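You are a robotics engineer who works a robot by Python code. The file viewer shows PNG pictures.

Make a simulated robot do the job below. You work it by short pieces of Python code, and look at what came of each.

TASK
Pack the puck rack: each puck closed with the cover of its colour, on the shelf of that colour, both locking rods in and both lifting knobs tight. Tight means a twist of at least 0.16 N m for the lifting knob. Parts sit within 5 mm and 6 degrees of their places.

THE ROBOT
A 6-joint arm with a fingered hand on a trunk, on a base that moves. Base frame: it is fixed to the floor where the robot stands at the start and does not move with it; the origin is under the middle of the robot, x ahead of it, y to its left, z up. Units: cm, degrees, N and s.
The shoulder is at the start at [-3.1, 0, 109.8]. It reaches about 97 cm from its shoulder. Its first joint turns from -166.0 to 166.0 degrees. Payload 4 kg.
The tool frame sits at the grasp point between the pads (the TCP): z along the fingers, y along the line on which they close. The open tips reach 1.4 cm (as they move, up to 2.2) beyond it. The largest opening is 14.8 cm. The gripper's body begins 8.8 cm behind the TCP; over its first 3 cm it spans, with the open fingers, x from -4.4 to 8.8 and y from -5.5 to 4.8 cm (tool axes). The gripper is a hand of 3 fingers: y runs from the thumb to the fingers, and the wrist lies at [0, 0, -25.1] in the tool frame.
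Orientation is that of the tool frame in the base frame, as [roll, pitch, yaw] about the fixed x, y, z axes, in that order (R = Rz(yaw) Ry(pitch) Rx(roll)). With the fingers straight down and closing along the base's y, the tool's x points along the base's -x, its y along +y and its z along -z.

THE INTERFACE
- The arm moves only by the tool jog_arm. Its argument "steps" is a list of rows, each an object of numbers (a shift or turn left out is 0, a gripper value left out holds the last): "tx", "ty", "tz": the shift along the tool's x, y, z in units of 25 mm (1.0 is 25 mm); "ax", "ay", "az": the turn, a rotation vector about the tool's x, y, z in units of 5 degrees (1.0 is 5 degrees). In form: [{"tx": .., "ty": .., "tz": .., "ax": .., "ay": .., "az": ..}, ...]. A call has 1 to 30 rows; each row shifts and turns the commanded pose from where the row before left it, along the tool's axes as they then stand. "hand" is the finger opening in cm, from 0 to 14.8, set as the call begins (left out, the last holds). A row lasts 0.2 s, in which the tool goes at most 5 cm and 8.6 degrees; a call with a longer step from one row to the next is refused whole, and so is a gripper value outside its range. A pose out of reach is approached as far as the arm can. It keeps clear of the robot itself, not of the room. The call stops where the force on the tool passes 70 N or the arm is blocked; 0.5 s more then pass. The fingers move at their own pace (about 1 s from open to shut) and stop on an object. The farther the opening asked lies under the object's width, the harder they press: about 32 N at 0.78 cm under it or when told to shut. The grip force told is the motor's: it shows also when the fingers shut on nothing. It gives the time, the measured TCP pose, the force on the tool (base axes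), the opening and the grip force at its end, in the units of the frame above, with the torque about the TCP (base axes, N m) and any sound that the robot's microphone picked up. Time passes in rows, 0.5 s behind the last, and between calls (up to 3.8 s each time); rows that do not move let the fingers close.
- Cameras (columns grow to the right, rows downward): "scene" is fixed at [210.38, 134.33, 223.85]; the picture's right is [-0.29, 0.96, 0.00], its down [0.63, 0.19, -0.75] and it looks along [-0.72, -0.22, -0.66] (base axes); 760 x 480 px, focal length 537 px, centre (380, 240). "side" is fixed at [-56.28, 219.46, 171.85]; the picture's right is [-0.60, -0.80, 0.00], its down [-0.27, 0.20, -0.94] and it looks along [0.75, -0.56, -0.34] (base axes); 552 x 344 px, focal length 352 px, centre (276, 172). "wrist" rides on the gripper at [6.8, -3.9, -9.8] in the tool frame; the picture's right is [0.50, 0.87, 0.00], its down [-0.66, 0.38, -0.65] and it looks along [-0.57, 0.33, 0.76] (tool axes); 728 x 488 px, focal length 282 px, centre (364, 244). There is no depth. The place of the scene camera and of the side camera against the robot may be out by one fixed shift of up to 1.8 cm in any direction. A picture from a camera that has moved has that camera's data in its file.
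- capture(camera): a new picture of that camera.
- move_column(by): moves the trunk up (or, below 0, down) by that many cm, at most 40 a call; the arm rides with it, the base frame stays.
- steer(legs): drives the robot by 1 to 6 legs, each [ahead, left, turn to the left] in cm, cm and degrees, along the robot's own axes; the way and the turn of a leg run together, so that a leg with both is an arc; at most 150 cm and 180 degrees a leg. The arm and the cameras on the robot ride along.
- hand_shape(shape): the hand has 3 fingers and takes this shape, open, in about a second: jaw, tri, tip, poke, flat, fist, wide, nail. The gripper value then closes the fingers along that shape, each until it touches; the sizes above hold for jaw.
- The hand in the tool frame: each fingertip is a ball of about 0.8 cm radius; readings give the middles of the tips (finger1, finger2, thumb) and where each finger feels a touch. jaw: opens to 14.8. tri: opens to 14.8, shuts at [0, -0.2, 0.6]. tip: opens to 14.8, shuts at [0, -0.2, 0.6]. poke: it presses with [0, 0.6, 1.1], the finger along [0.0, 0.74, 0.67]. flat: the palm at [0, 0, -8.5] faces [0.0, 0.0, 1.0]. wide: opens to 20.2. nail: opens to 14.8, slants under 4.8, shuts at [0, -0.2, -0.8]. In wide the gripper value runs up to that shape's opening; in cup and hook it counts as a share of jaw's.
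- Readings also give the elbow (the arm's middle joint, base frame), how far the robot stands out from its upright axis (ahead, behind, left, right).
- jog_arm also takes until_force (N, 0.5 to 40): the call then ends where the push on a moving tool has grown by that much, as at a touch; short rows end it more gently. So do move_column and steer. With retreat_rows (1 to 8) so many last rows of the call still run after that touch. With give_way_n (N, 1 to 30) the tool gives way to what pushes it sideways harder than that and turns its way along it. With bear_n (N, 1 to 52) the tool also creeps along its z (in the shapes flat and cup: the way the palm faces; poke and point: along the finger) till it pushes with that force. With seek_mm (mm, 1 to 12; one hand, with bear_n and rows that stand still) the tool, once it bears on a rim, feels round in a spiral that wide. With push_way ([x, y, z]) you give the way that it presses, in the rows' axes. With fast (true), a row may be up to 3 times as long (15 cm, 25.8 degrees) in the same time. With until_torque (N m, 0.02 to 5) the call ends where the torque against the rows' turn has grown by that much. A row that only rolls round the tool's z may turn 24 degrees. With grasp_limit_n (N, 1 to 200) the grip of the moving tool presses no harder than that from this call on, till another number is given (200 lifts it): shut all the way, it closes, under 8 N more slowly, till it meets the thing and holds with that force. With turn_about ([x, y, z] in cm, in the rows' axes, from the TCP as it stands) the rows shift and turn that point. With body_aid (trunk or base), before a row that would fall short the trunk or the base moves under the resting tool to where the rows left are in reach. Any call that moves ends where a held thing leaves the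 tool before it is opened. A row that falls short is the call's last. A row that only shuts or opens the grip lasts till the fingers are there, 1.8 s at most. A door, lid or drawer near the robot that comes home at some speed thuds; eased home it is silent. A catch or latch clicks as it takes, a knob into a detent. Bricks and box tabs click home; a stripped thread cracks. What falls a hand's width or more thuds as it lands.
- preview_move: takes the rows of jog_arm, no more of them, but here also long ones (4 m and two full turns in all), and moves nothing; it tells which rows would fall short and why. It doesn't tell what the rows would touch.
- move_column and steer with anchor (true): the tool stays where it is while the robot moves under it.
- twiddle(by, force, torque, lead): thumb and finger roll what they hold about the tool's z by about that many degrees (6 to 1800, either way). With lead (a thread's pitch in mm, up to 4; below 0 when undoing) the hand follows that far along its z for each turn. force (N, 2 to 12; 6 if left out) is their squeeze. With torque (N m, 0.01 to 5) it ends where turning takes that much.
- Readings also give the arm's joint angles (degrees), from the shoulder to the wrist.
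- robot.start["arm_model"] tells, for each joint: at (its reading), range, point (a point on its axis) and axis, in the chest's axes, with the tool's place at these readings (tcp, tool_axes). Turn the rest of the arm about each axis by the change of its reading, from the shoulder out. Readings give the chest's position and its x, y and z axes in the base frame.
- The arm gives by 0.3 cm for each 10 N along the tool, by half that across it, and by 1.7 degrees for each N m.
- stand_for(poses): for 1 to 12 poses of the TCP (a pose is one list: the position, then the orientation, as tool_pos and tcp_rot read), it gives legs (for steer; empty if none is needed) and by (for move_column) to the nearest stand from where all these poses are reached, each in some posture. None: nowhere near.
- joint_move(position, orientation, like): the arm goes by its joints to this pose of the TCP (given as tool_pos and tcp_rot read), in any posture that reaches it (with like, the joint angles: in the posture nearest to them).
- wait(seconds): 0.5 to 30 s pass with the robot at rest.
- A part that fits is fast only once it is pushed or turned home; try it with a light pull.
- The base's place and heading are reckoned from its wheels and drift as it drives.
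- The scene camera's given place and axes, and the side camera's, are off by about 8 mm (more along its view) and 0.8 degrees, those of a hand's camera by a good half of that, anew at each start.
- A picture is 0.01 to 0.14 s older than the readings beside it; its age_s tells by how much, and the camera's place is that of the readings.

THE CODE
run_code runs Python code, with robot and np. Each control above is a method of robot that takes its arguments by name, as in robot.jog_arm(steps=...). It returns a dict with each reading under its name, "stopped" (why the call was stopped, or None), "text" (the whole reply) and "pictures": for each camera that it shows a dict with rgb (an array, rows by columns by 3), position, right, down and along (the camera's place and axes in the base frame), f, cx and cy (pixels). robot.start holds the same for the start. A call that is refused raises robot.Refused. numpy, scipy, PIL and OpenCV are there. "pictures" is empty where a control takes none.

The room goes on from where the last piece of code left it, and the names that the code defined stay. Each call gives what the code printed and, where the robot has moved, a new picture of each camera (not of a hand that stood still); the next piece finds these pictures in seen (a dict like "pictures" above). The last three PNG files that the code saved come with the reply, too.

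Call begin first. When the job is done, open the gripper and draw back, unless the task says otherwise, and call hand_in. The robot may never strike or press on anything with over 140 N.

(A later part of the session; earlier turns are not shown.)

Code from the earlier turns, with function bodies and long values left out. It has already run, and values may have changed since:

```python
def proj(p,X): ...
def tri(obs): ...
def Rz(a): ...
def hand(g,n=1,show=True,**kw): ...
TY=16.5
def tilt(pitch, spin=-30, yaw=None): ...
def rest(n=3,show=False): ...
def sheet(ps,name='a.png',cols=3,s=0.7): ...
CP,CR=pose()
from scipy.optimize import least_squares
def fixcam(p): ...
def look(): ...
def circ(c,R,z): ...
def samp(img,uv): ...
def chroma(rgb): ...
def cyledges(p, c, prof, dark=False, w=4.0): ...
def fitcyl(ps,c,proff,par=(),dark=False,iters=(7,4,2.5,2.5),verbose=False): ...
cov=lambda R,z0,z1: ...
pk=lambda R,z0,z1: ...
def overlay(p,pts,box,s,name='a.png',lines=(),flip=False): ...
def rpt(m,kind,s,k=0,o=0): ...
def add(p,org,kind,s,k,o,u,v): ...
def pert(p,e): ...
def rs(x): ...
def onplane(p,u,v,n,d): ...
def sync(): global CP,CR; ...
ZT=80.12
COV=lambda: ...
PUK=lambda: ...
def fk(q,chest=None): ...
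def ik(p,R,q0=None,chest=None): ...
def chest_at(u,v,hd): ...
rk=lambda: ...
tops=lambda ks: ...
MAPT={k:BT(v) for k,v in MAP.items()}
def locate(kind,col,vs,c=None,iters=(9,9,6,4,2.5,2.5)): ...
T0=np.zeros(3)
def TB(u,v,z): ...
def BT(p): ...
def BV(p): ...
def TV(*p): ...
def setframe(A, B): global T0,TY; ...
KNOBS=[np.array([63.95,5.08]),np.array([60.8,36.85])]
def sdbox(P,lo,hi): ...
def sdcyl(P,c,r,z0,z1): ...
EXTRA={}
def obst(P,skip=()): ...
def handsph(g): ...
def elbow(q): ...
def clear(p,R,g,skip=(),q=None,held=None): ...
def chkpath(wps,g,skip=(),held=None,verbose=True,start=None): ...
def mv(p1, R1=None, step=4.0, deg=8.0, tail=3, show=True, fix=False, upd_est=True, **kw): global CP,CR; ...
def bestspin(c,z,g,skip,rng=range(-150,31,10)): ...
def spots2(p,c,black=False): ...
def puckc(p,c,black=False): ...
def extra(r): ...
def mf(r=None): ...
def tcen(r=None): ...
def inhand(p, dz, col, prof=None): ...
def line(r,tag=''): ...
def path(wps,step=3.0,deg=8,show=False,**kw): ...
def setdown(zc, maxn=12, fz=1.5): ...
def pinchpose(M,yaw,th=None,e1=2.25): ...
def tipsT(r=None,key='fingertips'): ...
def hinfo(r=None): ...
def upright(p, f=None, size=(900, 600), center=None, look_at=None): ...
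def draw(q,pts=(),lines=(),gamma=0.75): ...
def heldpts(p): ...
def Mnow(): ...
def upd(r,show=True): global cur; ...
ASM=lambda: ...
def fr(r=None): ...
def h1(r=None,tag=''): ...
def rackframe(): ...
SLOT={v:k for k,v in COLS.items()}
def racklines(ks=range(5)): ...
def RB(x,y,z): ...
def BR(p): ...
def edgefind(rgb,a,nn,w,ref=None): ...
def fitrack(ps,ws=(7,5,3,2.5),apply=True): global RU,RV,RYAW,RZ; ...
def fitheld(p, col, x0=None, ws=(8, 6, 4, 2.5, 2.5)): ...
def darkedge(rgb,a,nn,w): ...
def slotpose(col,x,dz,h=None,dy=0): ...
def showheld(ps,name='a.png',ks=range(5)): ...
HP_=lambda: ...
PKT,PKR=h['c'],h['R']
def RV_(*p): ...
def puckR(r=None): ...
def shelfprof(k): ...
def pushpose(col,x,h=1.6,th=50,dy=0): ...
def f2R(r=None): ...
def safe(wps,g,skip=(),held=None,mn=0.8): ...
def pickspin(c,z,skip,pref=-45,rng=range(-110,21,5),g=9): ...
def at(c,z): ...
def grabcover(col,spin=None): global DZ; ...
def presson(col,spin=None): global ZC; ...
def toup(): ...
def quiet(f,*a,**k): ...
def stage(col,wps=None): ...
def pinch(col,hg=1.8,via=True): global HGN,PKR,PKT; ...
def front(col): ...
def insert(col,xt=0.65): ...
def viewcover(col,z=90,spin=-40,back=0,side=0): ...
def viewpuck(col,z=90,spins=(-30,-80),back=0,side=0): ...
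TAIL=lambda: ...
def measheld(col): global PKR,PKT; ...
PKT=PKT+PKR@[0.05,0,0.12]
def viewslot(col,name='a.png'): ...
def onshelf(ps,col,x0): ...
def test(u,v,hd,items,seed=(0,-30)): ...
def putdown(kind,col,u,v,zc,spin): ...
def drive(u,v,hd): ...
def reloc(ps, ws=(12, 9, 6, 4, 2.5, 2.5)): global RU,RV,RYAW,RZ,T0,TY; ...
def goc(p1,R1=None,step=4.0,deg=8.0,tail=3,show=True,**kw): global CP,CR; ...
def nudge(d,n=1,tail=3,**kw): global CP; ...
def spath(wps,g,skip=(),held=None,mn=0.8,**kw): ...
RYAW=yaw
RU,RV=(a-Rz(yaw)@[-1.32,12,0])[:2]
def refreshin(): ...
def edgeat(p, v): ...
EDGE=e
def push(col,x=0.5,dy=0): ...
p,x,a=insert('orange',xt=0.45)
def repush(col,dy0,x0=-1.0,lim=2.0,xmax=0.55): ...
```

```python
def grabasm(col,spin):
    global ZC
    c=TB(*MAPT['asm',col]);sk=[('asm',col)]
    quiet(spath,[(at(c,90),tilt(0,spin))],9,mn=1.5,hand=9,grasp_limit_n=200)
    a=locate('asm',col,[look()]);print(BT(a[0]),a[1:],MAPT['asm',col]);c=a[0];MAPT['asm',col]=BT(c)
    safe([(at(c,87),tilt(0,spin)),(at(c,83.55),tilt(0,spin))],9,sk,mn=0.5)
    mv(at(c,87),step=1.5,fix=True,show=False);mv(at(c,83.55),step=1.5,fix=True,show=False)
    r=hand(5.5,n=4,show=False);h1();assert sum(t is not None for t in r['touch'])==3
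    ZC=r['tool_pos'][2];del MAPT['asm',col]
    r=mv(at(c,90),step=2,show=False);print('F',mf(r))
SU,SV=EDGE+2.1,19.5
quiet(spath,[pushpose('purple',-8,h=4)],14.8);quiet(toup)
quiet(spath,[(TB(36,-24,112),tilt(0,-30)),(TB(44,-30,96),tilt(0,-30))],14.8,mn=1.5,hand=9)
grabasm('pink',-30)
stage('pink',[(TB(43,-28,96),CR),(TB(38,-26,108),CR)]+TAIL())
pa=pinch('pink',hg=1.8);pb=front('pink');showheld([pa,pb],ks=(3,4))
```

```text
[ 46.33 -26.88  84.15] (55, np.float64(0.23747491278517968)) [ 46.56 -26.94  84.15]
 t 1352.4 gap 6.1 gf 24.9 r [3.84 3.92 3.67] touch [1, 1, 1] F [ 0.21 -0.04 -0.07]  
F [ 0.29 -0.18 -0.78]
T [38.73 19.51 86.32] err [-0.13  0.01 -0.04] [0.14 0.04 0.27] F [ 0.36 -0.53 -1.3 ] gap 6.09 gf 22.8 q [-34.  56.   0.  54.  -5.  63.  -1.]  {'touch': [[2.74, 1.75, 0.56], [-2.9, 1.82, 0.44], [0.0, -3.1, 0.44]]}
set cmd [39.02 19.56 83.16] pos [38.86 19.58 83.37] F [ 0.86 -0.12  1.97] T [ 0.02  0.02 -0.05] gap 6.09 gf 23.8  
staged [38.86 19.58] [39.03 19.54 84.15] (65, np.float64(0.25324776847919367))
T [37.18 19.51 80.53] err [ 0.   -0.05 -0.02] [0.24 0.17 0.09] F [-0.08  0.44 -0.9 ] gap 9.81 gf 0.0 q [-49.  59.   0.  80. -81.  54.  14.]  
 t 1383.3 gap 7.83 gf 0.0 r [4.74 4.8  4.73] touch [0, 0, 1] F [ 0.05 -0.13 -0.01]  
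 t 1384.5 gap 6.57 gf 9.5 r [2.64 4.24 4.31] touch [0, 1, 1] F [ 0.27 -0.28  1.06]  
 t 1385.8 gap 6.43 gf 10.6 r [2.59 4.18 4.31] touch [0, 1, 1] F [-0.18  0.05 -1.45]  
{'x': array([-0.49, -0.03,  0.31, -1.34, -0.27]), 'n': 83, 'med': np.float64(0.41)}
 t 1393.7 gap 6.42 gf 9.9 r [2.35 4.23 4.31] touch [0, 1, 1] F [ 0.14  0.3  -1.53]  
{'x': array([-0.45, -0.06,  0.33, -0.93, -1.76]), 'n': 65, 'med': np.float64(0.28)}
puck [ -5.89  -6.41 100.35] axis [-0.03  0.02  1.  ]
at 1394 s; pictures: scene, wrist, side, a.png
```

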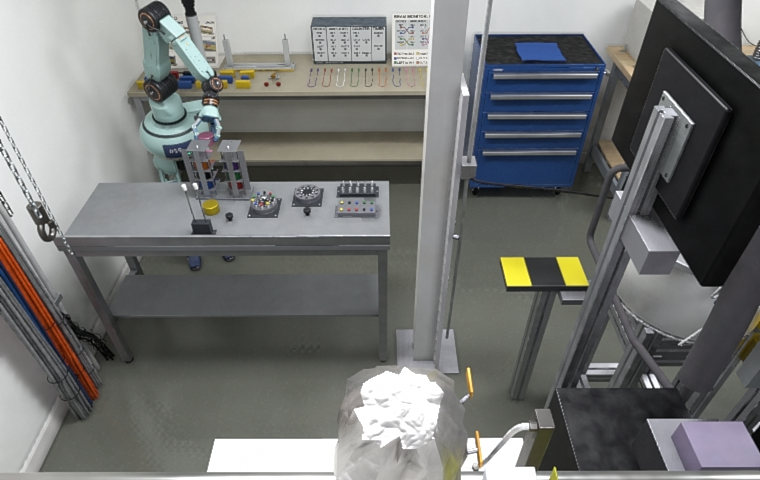

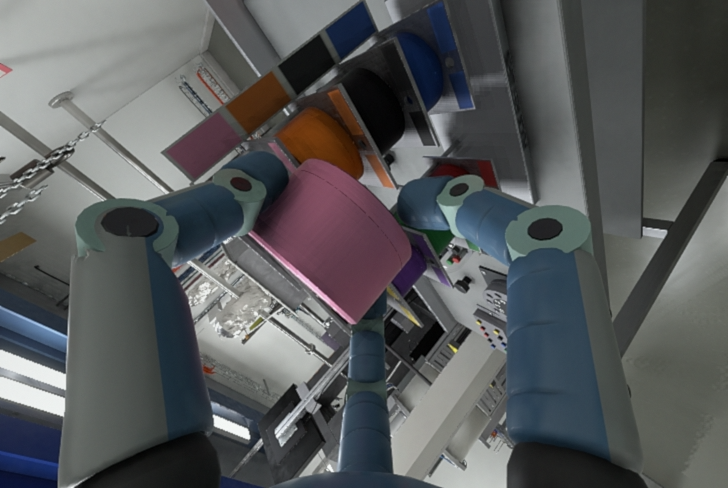

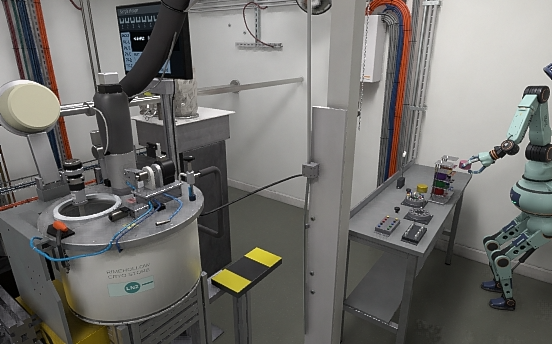

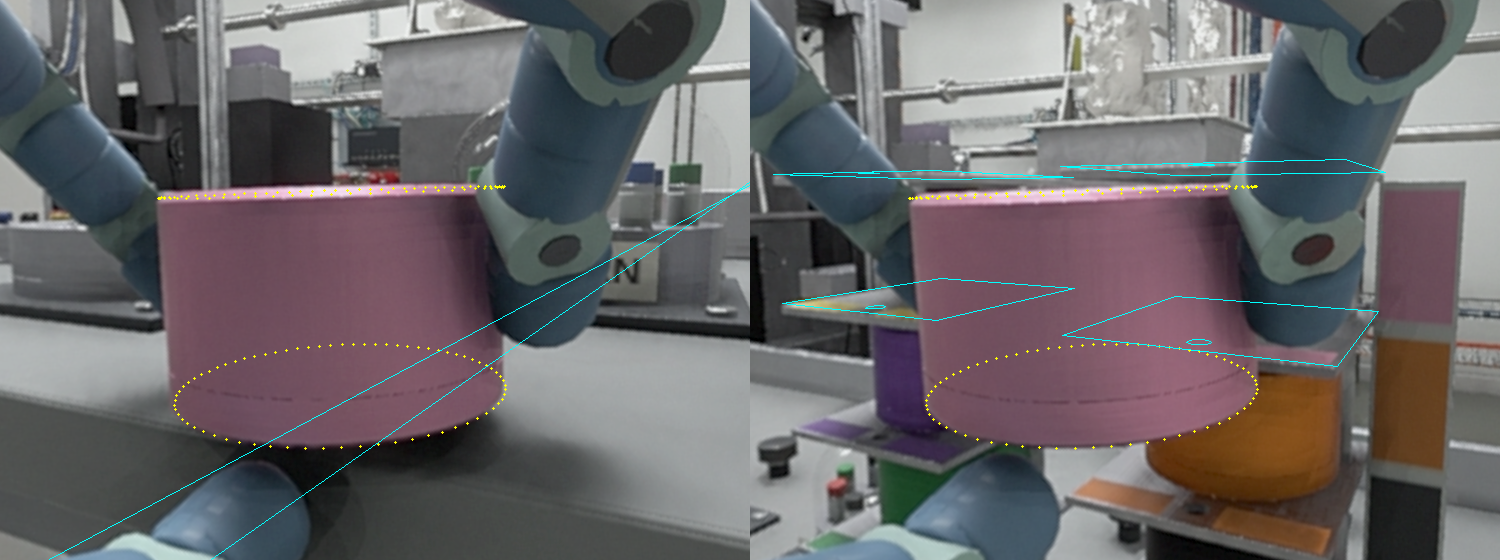

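```python
PKT=PKT+PKR@[0,0,0.07]
p,x,a=insert('pink',xt=0.35);push('pink',x)
```

```text
[ -0.98  -6.45 100.42]  t 1401.2 gap 6.42 gf 9.2 r [2.35 4.23 4.31] touch [0, 1, 1] F [-0.19  0.1  -1.34]  
down [ -1.09  -6.5  100.2 ]  t 1404.8 gap 6.43 gf 9.9 r [2.35 4.2  4.31] touch [0, 1, 1] F [ 0.09 -0.19 -0.24]  
in [  0.7   -6.59 100.25] [ 0.05 -0.    0.03]  t 1412.3 gap 6.43 gf 10.1 r [2.35 4.2  4.31] touch [0, 1, 1] F [-0.38 -1.51 -1.83]  
down [  0.78  -6.73 100.06]  t 1415.0 gap 6.48 gf 10.1 r [2.35 4.29 4.31] touch [0, 1, 1] F [0.25 0.01 2.06]  
 t 1416.6 gap 9.4 gf 0.1 r [5.44 5.58 5.53] touch [] F [-0.19 -0.18  0.78]  
on shelf (array([ 0.93, -0.41]), 14, np.float64(0.46))
front view (array([ 0.73, -0.05]), 27, np.float64(0.23))
pushed [  0.02  -6.73 101.83]  t 1435.7 gap 14.74 gf 0.1 r [8.2  8.21 8.11] touch [0, 1, 0] F [-1.41 -0.06  0.51]
at 1441 s; pictures: scene, wrist, side, a.png
```

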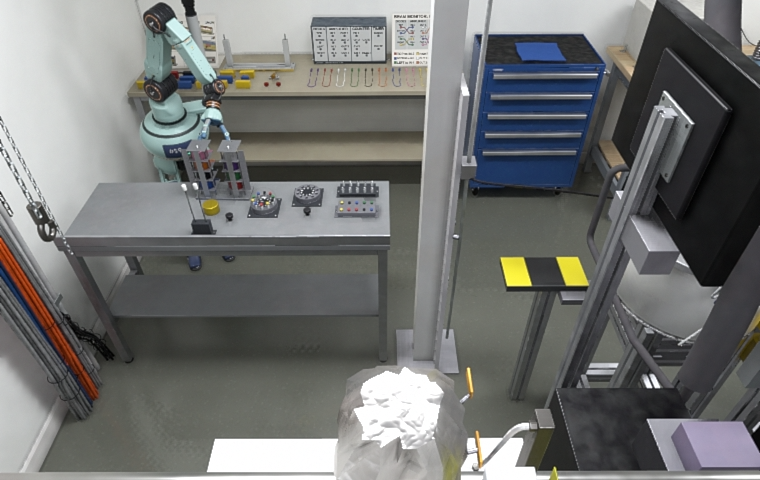

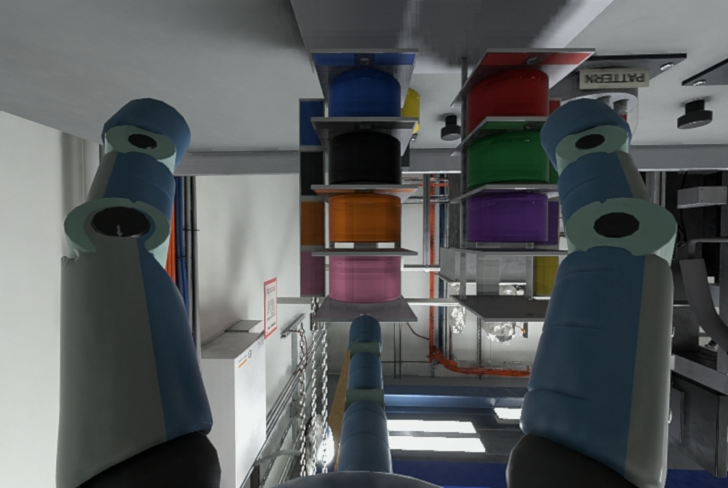

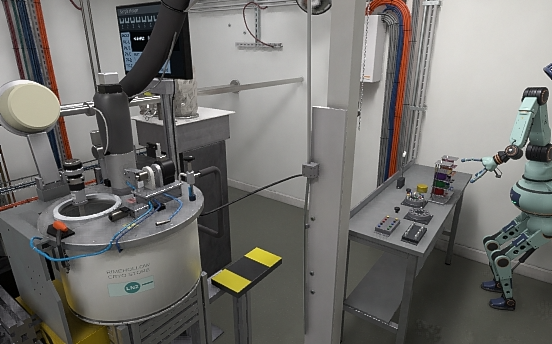

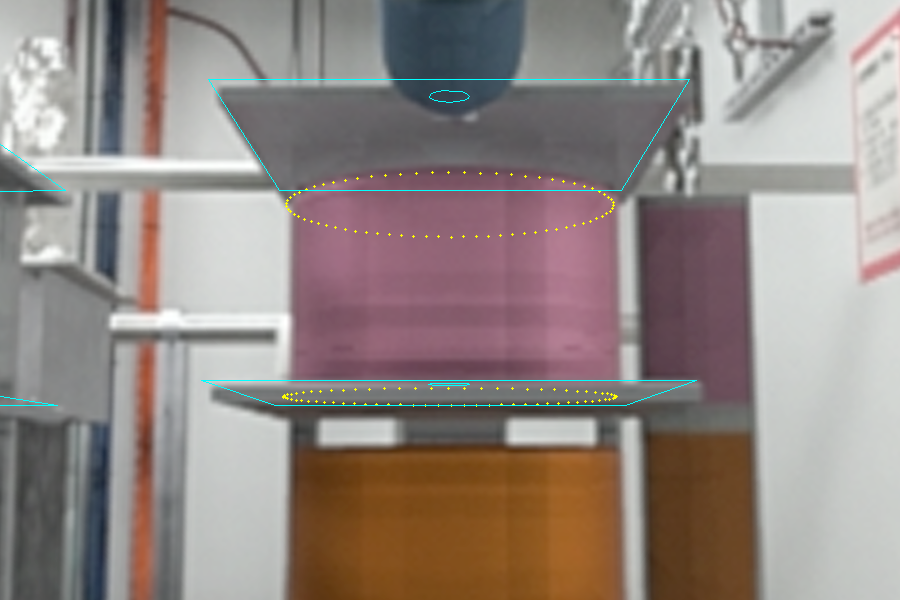

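```python
quiet(spath,[pushpose('pink',-6.5,h=4)],14.8);quiet(toup)
quiet(spath,[(TB(38,-27,112),tilt(0,-30)),(TB(52,-30,98),tilt(0,-90)),(TB(60,-25,93),tilt(0,-150))],14.8,mn=1.5,hand=9)
quiet(spath,[(TB(60,-4.5,92),tilt(0,-150))],9,mn=2,step=2.5)
grabasm('yellow',-150)
stage('yellow',[(TB(60,-4.5,91),CR),(TB(60,-25,92),CR),(TB(46,-32,106),tilt(0,-50))]+TAIL())
pa=pinch('yellow',hg=1.8);pb=front('yellow');showheld([pa,pb],ks=(3,4))
```

```text
[58.62 -4.57 84.15] (76, np.float64(0.26765071906549365)) [58.86 -4.32 84.15]
 t 1461.0 gap 6.16 gf 27.2 r [3.79 3.83 3.72] touch [1, 1, 1] F [ 0.02  0.06 -0.14]  
F [ 0.02 -0.24 -1.34]
T [39.33 19.58 86.54] err [ 0.47  0.08 -0.05] [ 0.14  0.04 -0.63] F [ 0.48 -0.14 -0.8 ] gap 6.16 gf 27.0 q [-33.  56.   0.  53.  -5.  64.  -1.]  {'touch': [[2.87, 1.63, 0.52], [-2.89, 1.57, 0.53], [-0.11, -3.31, 0.5]]}
set cmd [38.85 19.5  83.22] pos [38.73 19.54 83.5 ] F [1.94 0.22 3.35] T [-0.04  0.    0.03] gap 6.16 gf 26.5  
staged [38.73 19.54] [38.79 19.58 84.15] (73, np.float64(0.4906837388794387))
T [36.84 19.53 80.53] err [-0.15 -0.03 -0.02] [-0.01  0.34 -0.07] F [0.39 0.61 0.4 ] gap 9.86 gf 0.1 q [-49.  59.   0.  80. -80.  54.  14.]  
 t 1498.9 gap 7.81 gf 0.1 r [4.72 4.75 4.87] touch [] F [-0.14 -0.23  0.32]  
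 t 1500.0 gap 6.62 gf 10.0 r [2.61 4.49 4.33] touch [0, 1, 1] F [ 0.09 -0.4   0.87]  
 t 1501.4 gap 6.46 gf 9.7 r [2.65 4.33 4.33] touch [0, 1, 1] F [-0.24  0.02 -1.42]  
{'x': array([-0.33,  0.08,  0.38, -0.45, -0.27]), 'n': 75, 'med': np.float64(0.47)}
 t 1508.3 gap 6.53 gf 9.8 r [2.43 4.36 4.33] touch [0, 1, 1] F [-0.04 -0.17 -1.72]  
{'x': array([-0.31, -0.02,  0.46,  0.06, -0.98]), 'n': 70, 'med': np.float64(0.23)}
puck [ -5.88   6.31 100.44] axis [-0.01 -0.    1.  ]
at 1508 s; pictures: scene, wrist, side, a.png
```

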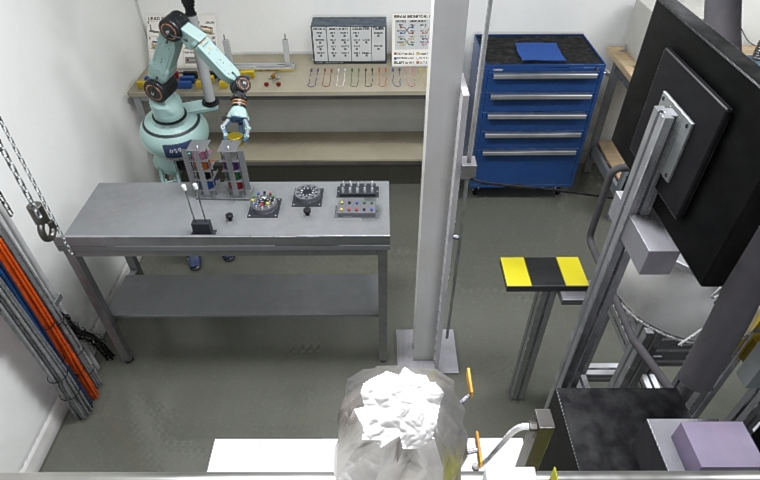

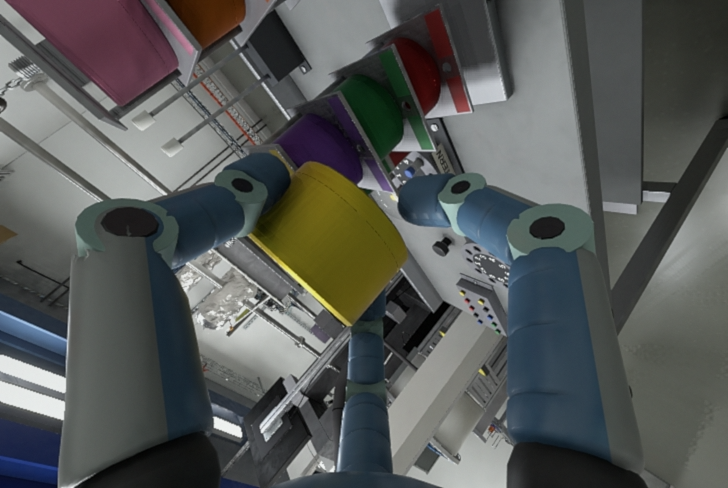

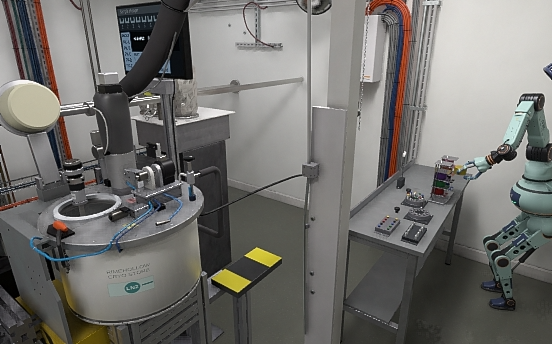

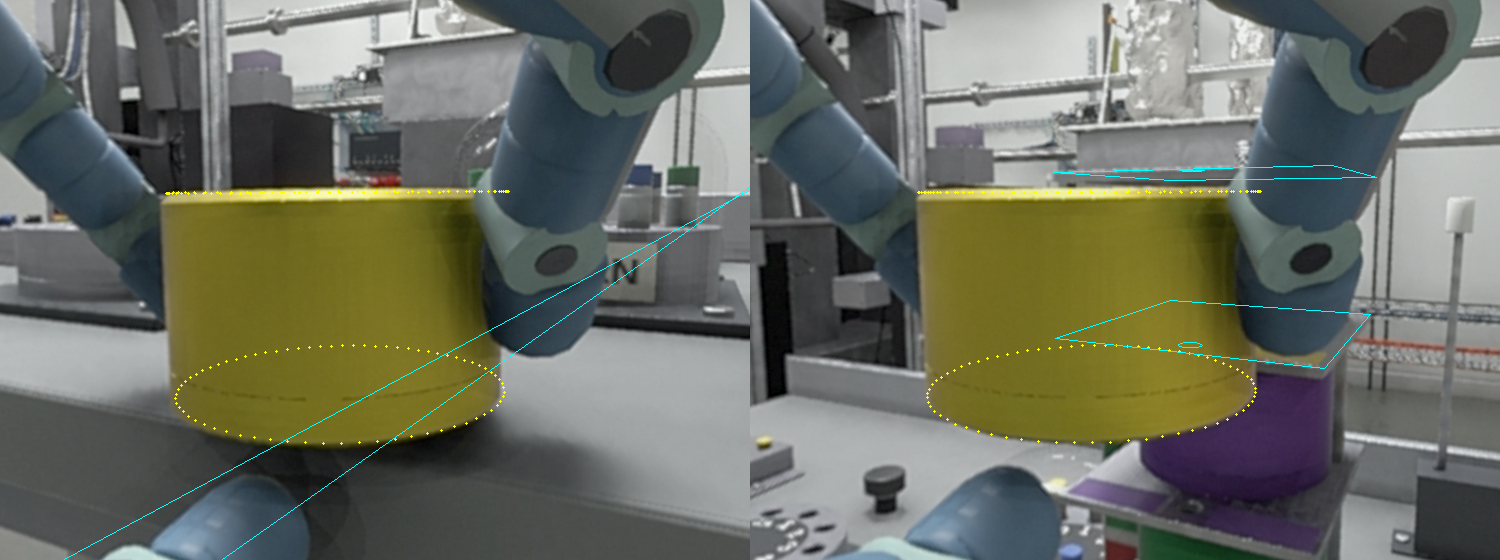

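```python
PKT=PKT+PKR@[0,0,0.05]
p,x,a=insert('yellow',xt=0.35);push('yellow',x)
```

```text
[ -1.03   6.5  100.37]  t 1515.9 gap 6.53 gf 10.5 r [2.43 4.36 4.33] touch [0, 1, 1] F [-0.02 -0.23 -1.59]  
down [ -1.28   6.46 100.16]  t 1521.3 gap 6.58 gf 9.9 r [2.43 4.39 4.33] touch [0, 1, 1] F [0.12 1.49 2.67]  
in [  0.61   6.56 100.14] [-0.   -0.07 -0.03]  t 1529.0 gap 6.56 gf 10.3 r [2.43 4.45 4.33] touch [0, 1, 1] F [-1.15 -0.47  0.12]  
down [  0.61   6.56 100.14]  t 1529.0 gap 6.56 gf 10.3 r [2.43 4.45 4.33] touch [0, 1, 1] F [-1.15 -0.47  0.12]  
 t 1530.6 gap 9.27 gf 0.1 r [5.43 5.45 5.51] touch [] F [-0.26 -0.35  0.04]  
on shelf (array([1.07, 0.22]), 23, np.float64(0.2))
front view (array([0.46, 0.16]), 27, np.float64(0.25))
pushed [  0.09   6.66 101.77]  t 1551.6 gap 14.74 gf 0.0 r [8.15 8.09 8.24] touch [0, 1, 0] F [-1.49  0.32  0.18]
at 1557 s; pictures: scene, wrist, side, a.png
```

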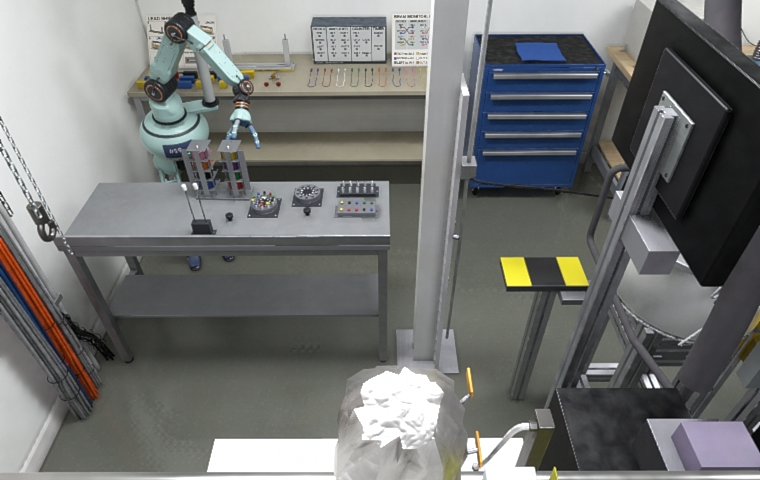

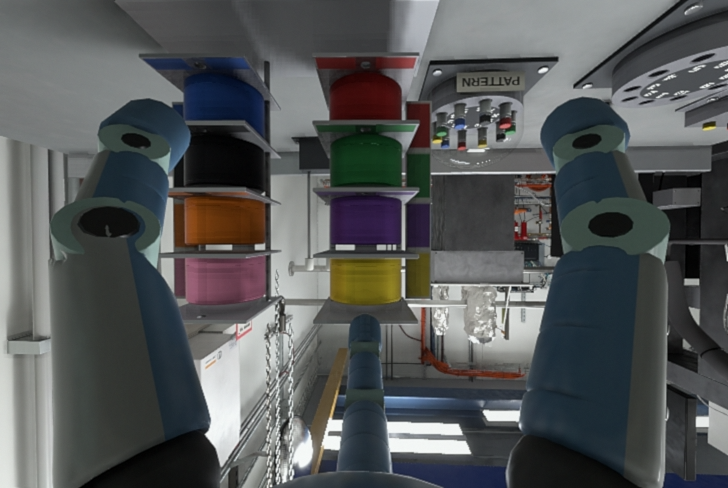

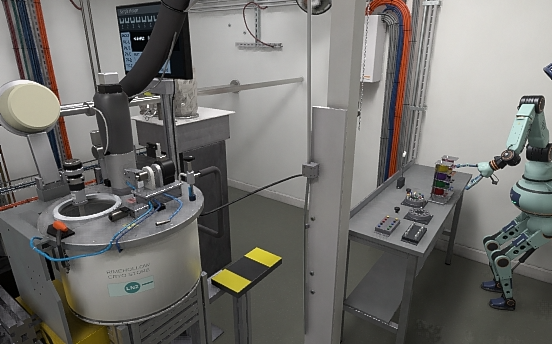

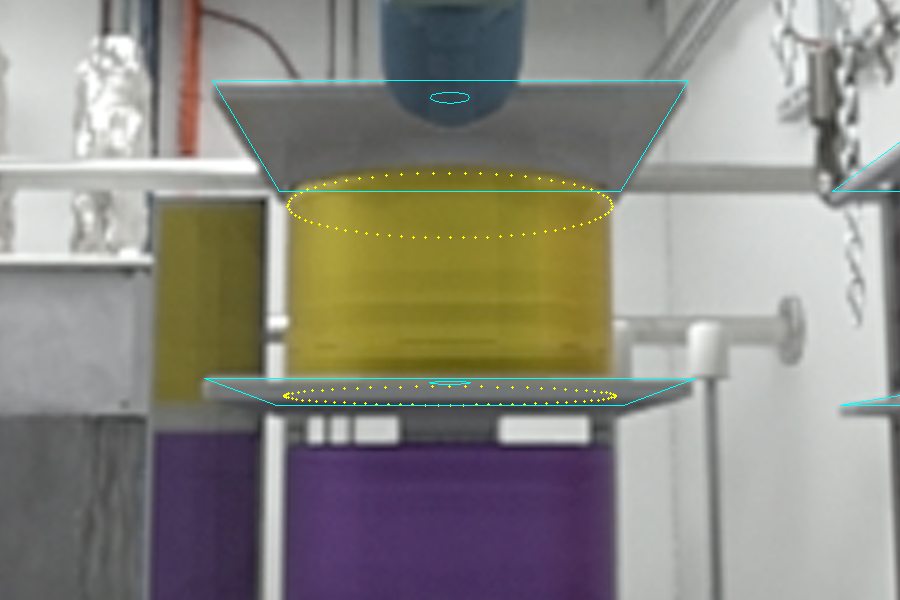

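```python
quiet(spath,[pushpose('yellow',-7,h=4)],14.8);quiet(toup)
quiet(spath,[(TB(34,0,116),tilt(0,-30)),(TB(44,-18,117),tilt(0,-30))],14.8,mn=2)
drive(8.5,-3,0)
r=upd(robot.move_column(by=6),False);print(r['text']);rest();sync()
```

```text
turn [14.61, -33.0, 16.6] 
[ 4.27 -2.59  0.  ] 16.2  
[ 8.37 -2.82  0.  ] 15.9  
tool [ 52.3   -2.43 117.2 ]
t: 1572.1
tool_pos: [51.25, 12.92, 123.07]
tcp_rot: [-179.8, -0.1, 143.0]
wrist_force: [0.3, -0.9, -0.4]
torque: [0.0, -0.01, 0.01]
finger_gap: 14.73
grip_force: 0.0
shape: jaw
fingertips: [[7.05, 4.09, 0.56], [-7.12, 4.11, 0.59], [0.02, -8.3, 0.62]]
joint angles: [-1.1, 5.6, 0.0, 93.6, -0.2, 76.6, -35.7]
elbow: [18.61, 2.45, 152.7]
trunk travel left (down, up): [-31.1, 0.6]
robot x, y, heading: [9.4, -0.13, 15.9]
stands out: [52.3, 26.0, 35.2, 26.0]
chest position: [5.63, -1.29, 116.68]
chest axes: [[0.9573, 0.2782, -0.0783], [-0.2791, 0.9603, 0.0], [0.0752, 0.0219, 0.9969]]
at 1573 s; pictures: scene, wrist, side
```

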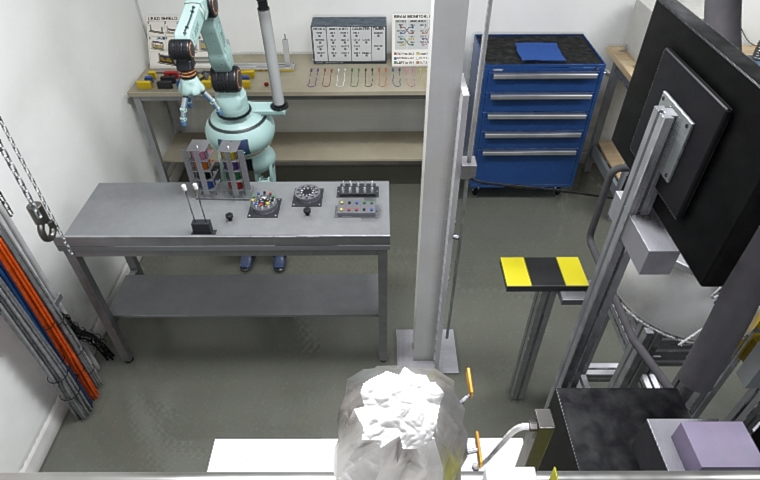

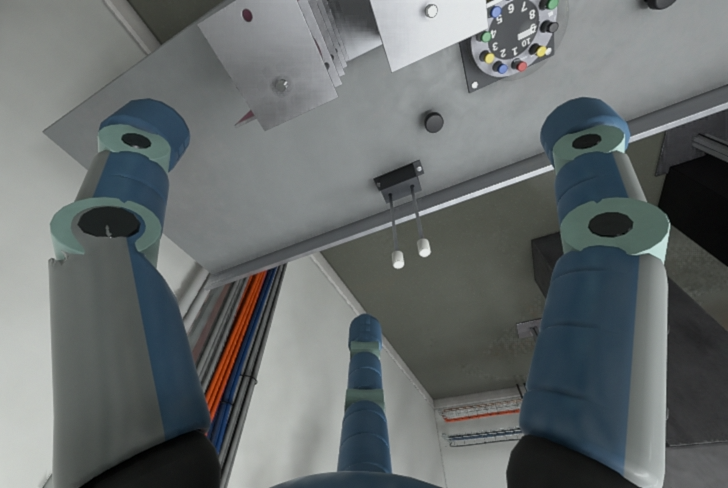

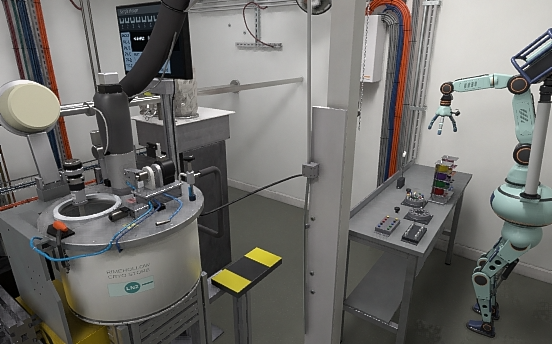

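```python
Q=[]
for w in [(TB(42,-2,113),tilt(0,-30)),(TB(44,-3,112),tilt(0,-90)),(TB(44,-1,112),tilt(0,30))]:
    quiet(spath,[w],14.8,mn=2.5,fix=True);Q.append(look())
RV1=[]
for w in [(TB(60,-4.5,112),tilt(0,-30)),(TB(69,-4.5,110),tilt(0,-30)),(TB(71,-4.5,110),tilt(0,-100)),(TB(71,-4.5,110),tilt(0,40))]:
    quiet(spath,[w],14.8,mn=2.5,fix=True);RV1.append(look())
sheet([p['rgb'][20:340,150:580] for p in Q],'a.png',cols=3,s=1.3)
sheet([p['rgb'][40:360,200:530] for p in RV1],'b.png',cols=2,s=2)
```

```text
at 1602 s; pictures: scene, wrist, side, a.png, b.png
```

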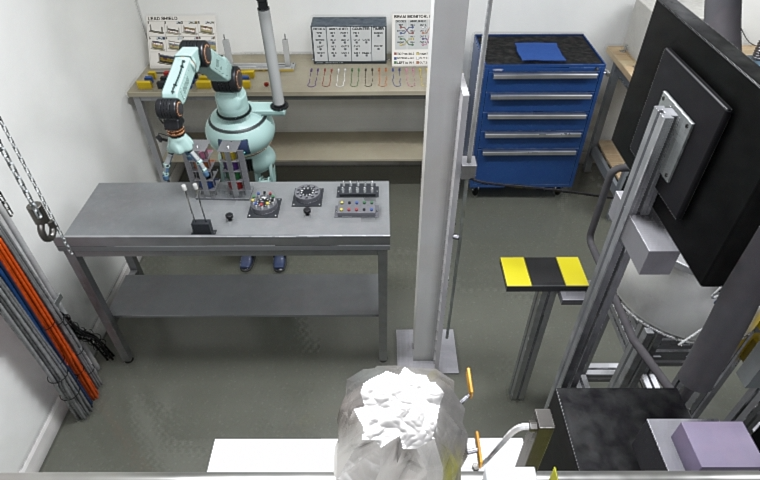

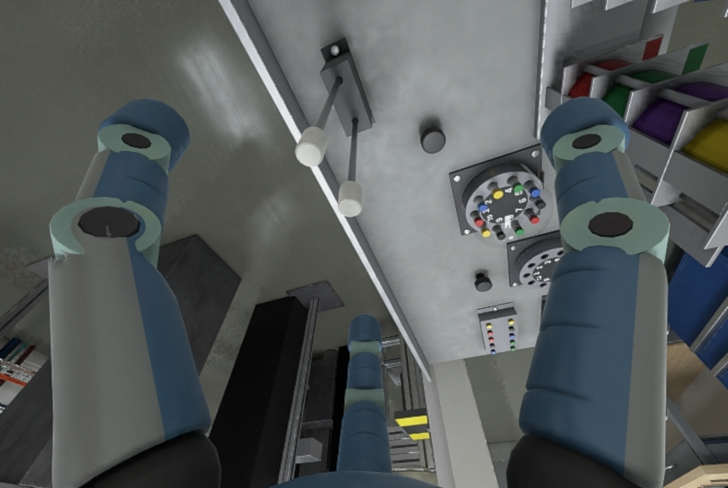

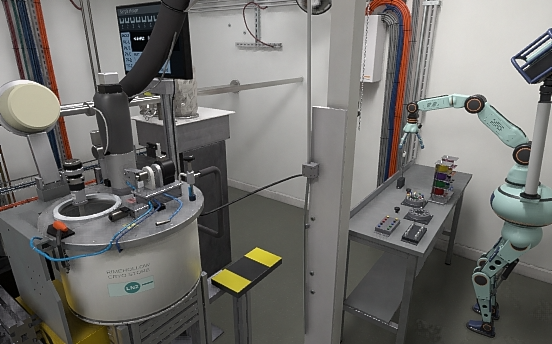

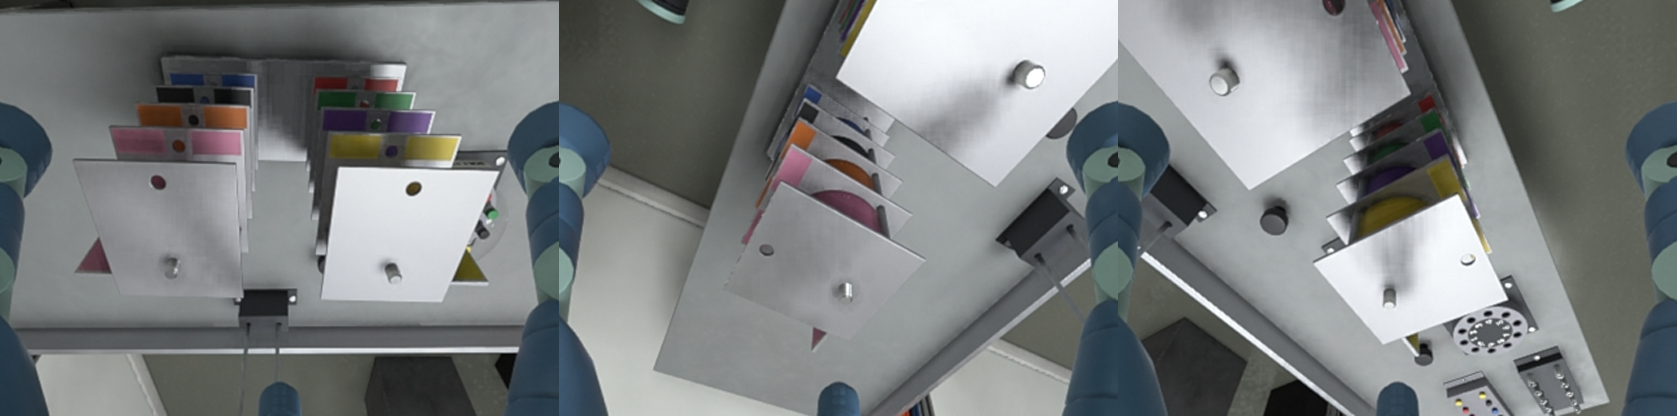

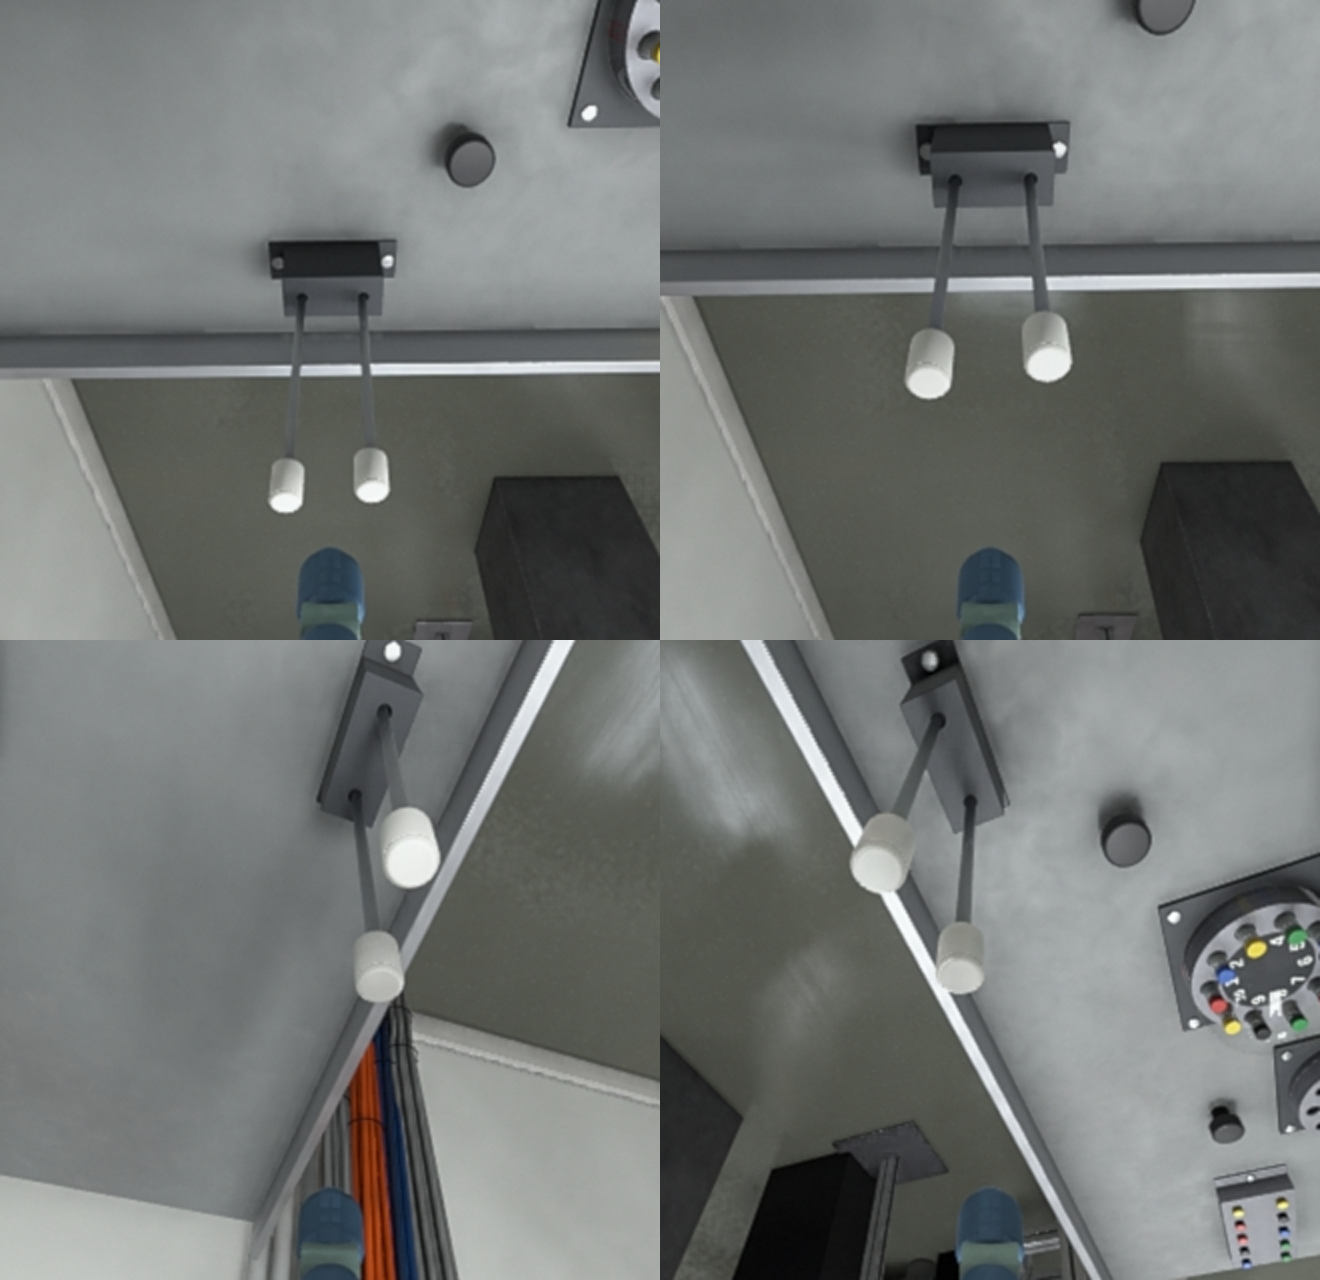

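```python
def cp_(i,u,v): return (RV1[i],200+u/2,40+v/2)
o_=dict(top0=[(0,286,502),(1,269,383),(2,380,344),(3,217,229)],top1=[(0,372,491),(1,388,364),(2,411,223),(3,301,336)],
 h0=[(0,302,298),(1,295,180),(2,355,156),(3,278,80)],h1=[(0,363,297),(1,371,179),(2,385,71),(3,310,161)],knob=[(0,470,162),(3,467,206)])
RP={}
for k,v in o_.items():
    X,e=tri([cp_(*a) for a in v]);RP[k]=X;print(k,BT(X),np.array(e).ravel())
def qp(i,u,v): return (Q[i],150+(u-559*i)/1.3,20+v/1.3)
o_=dict(holeR=[(0,158.5,182.5),(1,767,250)],holeL=[(0,413.5,188),(2,1468,260)],studR=[(0,171,272),(1,848,295),(2,1220,85)],studL=[(0,395,277),(1,1035,76),(2,1389,303)])
for k,v in o_.items():
    X,e=tri([qp(*a) for a in v]);RP[k]=X;print(k,BT(X),BR(X),np.array(e).ravel())
fitrack([Q[0]],apply=False)
ims=[]
for k,p in (('top0',RV1[1]),('top1',RV1[2])):
    c=RP[k];ims.append(draw(upright(p,look_at=c-[0,0,1],size=(500,500),f=2000),[circ(c,0.7,c[2]-0.1),circ(c,0.7,c[2]-2)],gamma=1))
c=RP['knob'];ims.append(draw(upright(SH_:=fixcam(Q[2]),look_at=c-[0,0,1],size=(500,500),f=3000),[circ(c,1.4,c[2]),circ(c,1.4,c[2]-1.2),circ(c,0.7,ZT)]))
sheet(ims,cols=3,s=1)
```

```text
top0 [ 73.55  -6.7  104.36] [-0.7  0.3  0.   0.8  0.8 -0.9  1.5 -0.7]
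top1 [ 72.69  -2.61 104.4 ] [-0.6  0.4  0.2  0.9  0.3 -1.4  0.7 -1. ]
h0 [73.15 -6.63 85.94] [-0.5 -0.2  0.2  1.1 -0.2 -0.7  0.4 -0.3]
h1 [73.1  -2.19 85.85] [-0.2 -0.3 -0.1  0.9 -0.1 -0.4  0.3 -0.1]
knob [64.82  4.8  82.78] [ 0.6  0.4  0.2 -0.8]
holeR [ 42.56  -8.18 105.04] [  0.26  -6.61 105.04] [-0.5  0.7 -0.3 -0.8]
holeL [ 42.88   4.97 104.84] [  0.24   6.55 104.84] [ 0.1  0.1  0.  -0.1]
studR [ 47.84  -8.37 105.66] [  5.54  -6.66 105.66] [ 0.3  0.1  0.2  0.3  0.2 -0.7]
studL [ 47.98   4.77 105.93] [  5.35   6.47 105.93] [-0.8  0.5 -0.1 -1.7 -0.   0.2]
rack [42.4  -1.62  0.09 -1.34  0.37] n 157 med 0.34
at 1602 s; pictures: a.png
```

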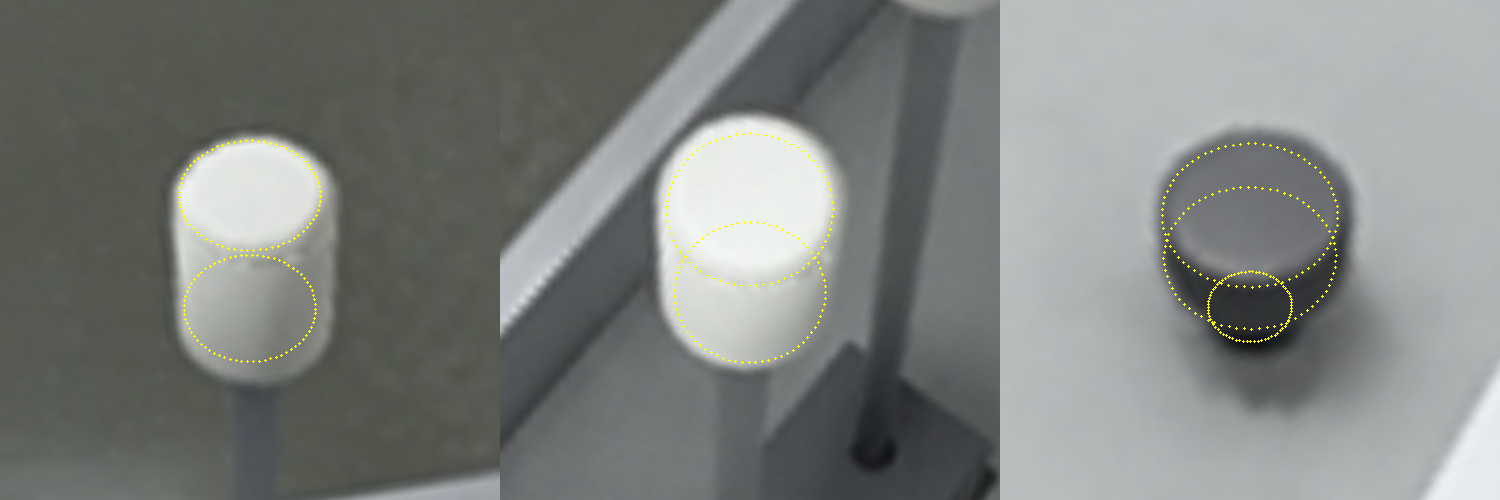

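```python
def lumedge(rgb,a,nn,w,sign=None):
    ts=np.arange(-w,w+0.01,0.25);pts=a+ts[:,None]*nn
    if pts.min()<1 or pts[:,0].max()>727 or pts[:,1].max()>487: return None
    g=np.gradient(samp(rgb,pts).mean(1));g=np.abs(g) if sign is None else g*sign;i=np.argmax(g)
    if g[i]<1.5 or i<3 or i>len(ts)-4: return None
    sl=slice(i-3,i+4);ww=np.clip(g[sl],0,None);return a+nn*(ww@ts[sl])/ww.sum()
def fittop(ps,ws=(7,5,3,2),apply=True):
    global RU,RV,RYAW
    L=[];N=[]
    for s in(-1,1):
        y=6.5*s
        for t in np.linspace(-3.5,3.5,12): L+=[[-1,y+t,0],[7.8,y+t,0]];N+=[[-1,0,0],[1,0,0]]
        for t in np.linspace(-0.5,7.3,12): L+=[[t,y-3.98,0],[t,y+3.98,0]];N+=[[0,-1,0],[0,1,0]]
        for a in np.linspace(0,2*np.pi,16,endpoint=False): L.append([0.35*np.cos(a),y+0.35*np.sin(a),0]);N.append([-np.cos(a),-np.sin(a),0])
    L=np.array(L,float);N=np.array(N,float);x=np.array([RU,RV,105.07,RYAW])
    def W3(x,L): return (x[:3]+L@Rz(x[3]).T)@Rz(TY).T+T0
    for w in ws:
        E=[]
        for p in ps:
            rgb=p['rgb'].astype(float);uv=proj(p,W3(x,L));tg=proj(p,W3(x,L+np.cross(N,[0,0,1])*0.02))-uv;on=proj(p,W3(x,L+N*0.02))-uv;idx=[];F=[];NN=[]
            for i in range(len(L)):
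                nn=np.array([tg[i,1],-tg[i,0]]);nn/=np.linalg.norm(nn);nn*=np.sign(nn@on[i]);f=lumedge(rgb,uv[i],nn,w,-1)
                if f is not None: idx.append(i);F.append(f);NN.append(nn)
            if idx: E.append((p,idx,np.array(F),np.array(NN)))
        s_=least_squares(lambda x:np.r_[np.concatenate([((proj(p,W3(x,L[i]))-F)*NN).sum(1) for p,i,F,NN in E]),(x[2]-105.07)*10],x,loss='cauchy',f_scale=0.5);x=s_.x
    print('top',x,'n',len(s_.fun),'med',np.median(np.abs(s_.fun)).round(2))
    if apply: RU,RV,RYAW=x[0],x[1],x[3]
    return x
RU+=0.2
for p in Q: fittop([p],apply=False)
fittop(Q);refreshin()
overlay(Q[0],[],(190,40,550,270),4,lines=racklines((4,)))
RODS=[BT(RP['top0'])[:2],BT(RP['top1'])[:2]];KNOBS[0]=BT(RP['knob'])[:2]
c=(BT(RP['h0'])[:2]*0.75+RODS[0]*0.25)
quiet(spath,[(TB(*c,109),tilt(0,0))],3.6,mn=2,hand=3.6,fix=True)
rest(2);chkpath([(TB(*c,104.0),tilt(0,0))],3.6)
pa=look()
mv(TB(*c,104.0),step=1,fix=True,until_force=3);pb=look();h1()
sheet([pa['rgb'][100:340,220:510],pb['rgb'][100:340,220:510]],'b.png',cols=2,s=2.5)
```

```text
top [ 42.59  -1.63 105.14  -1.34] n 121 med 0.23
top [ 42.68  -1.67 105.17  -1.26] n 77 med 0.23
top [ 42.66  -1.75 105.17  -1.21] n 101 med 0.19
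top [ 42.67  -1.68 105.12  -1.27] n 288 med 0.48
  wp [ 73.25  -6.65 104.  ] clear (0.86, 'rod0', 15) ikerr 0.0 dq 2 q [  3.  47.   0.  57.   0.  72. -93.]
T [ 73.28  -6.66 104.14] err [ 0.03 -0.01  0.14] [-0.    0.19 -0.11] F [-0.12 -0.38 -0.6 ] gap 3.63 gf 0.1 q [  3.  48.   0.  56.   0.  72. -93.]  
 t 1611.3 gap 3.63 gf 0.1 r [2.49 2.62 2.56] touch [] F [-0.48 -0.06 -0.28]
at 1611 s; pictures: scene, wrist, side, a.png, b.png
```

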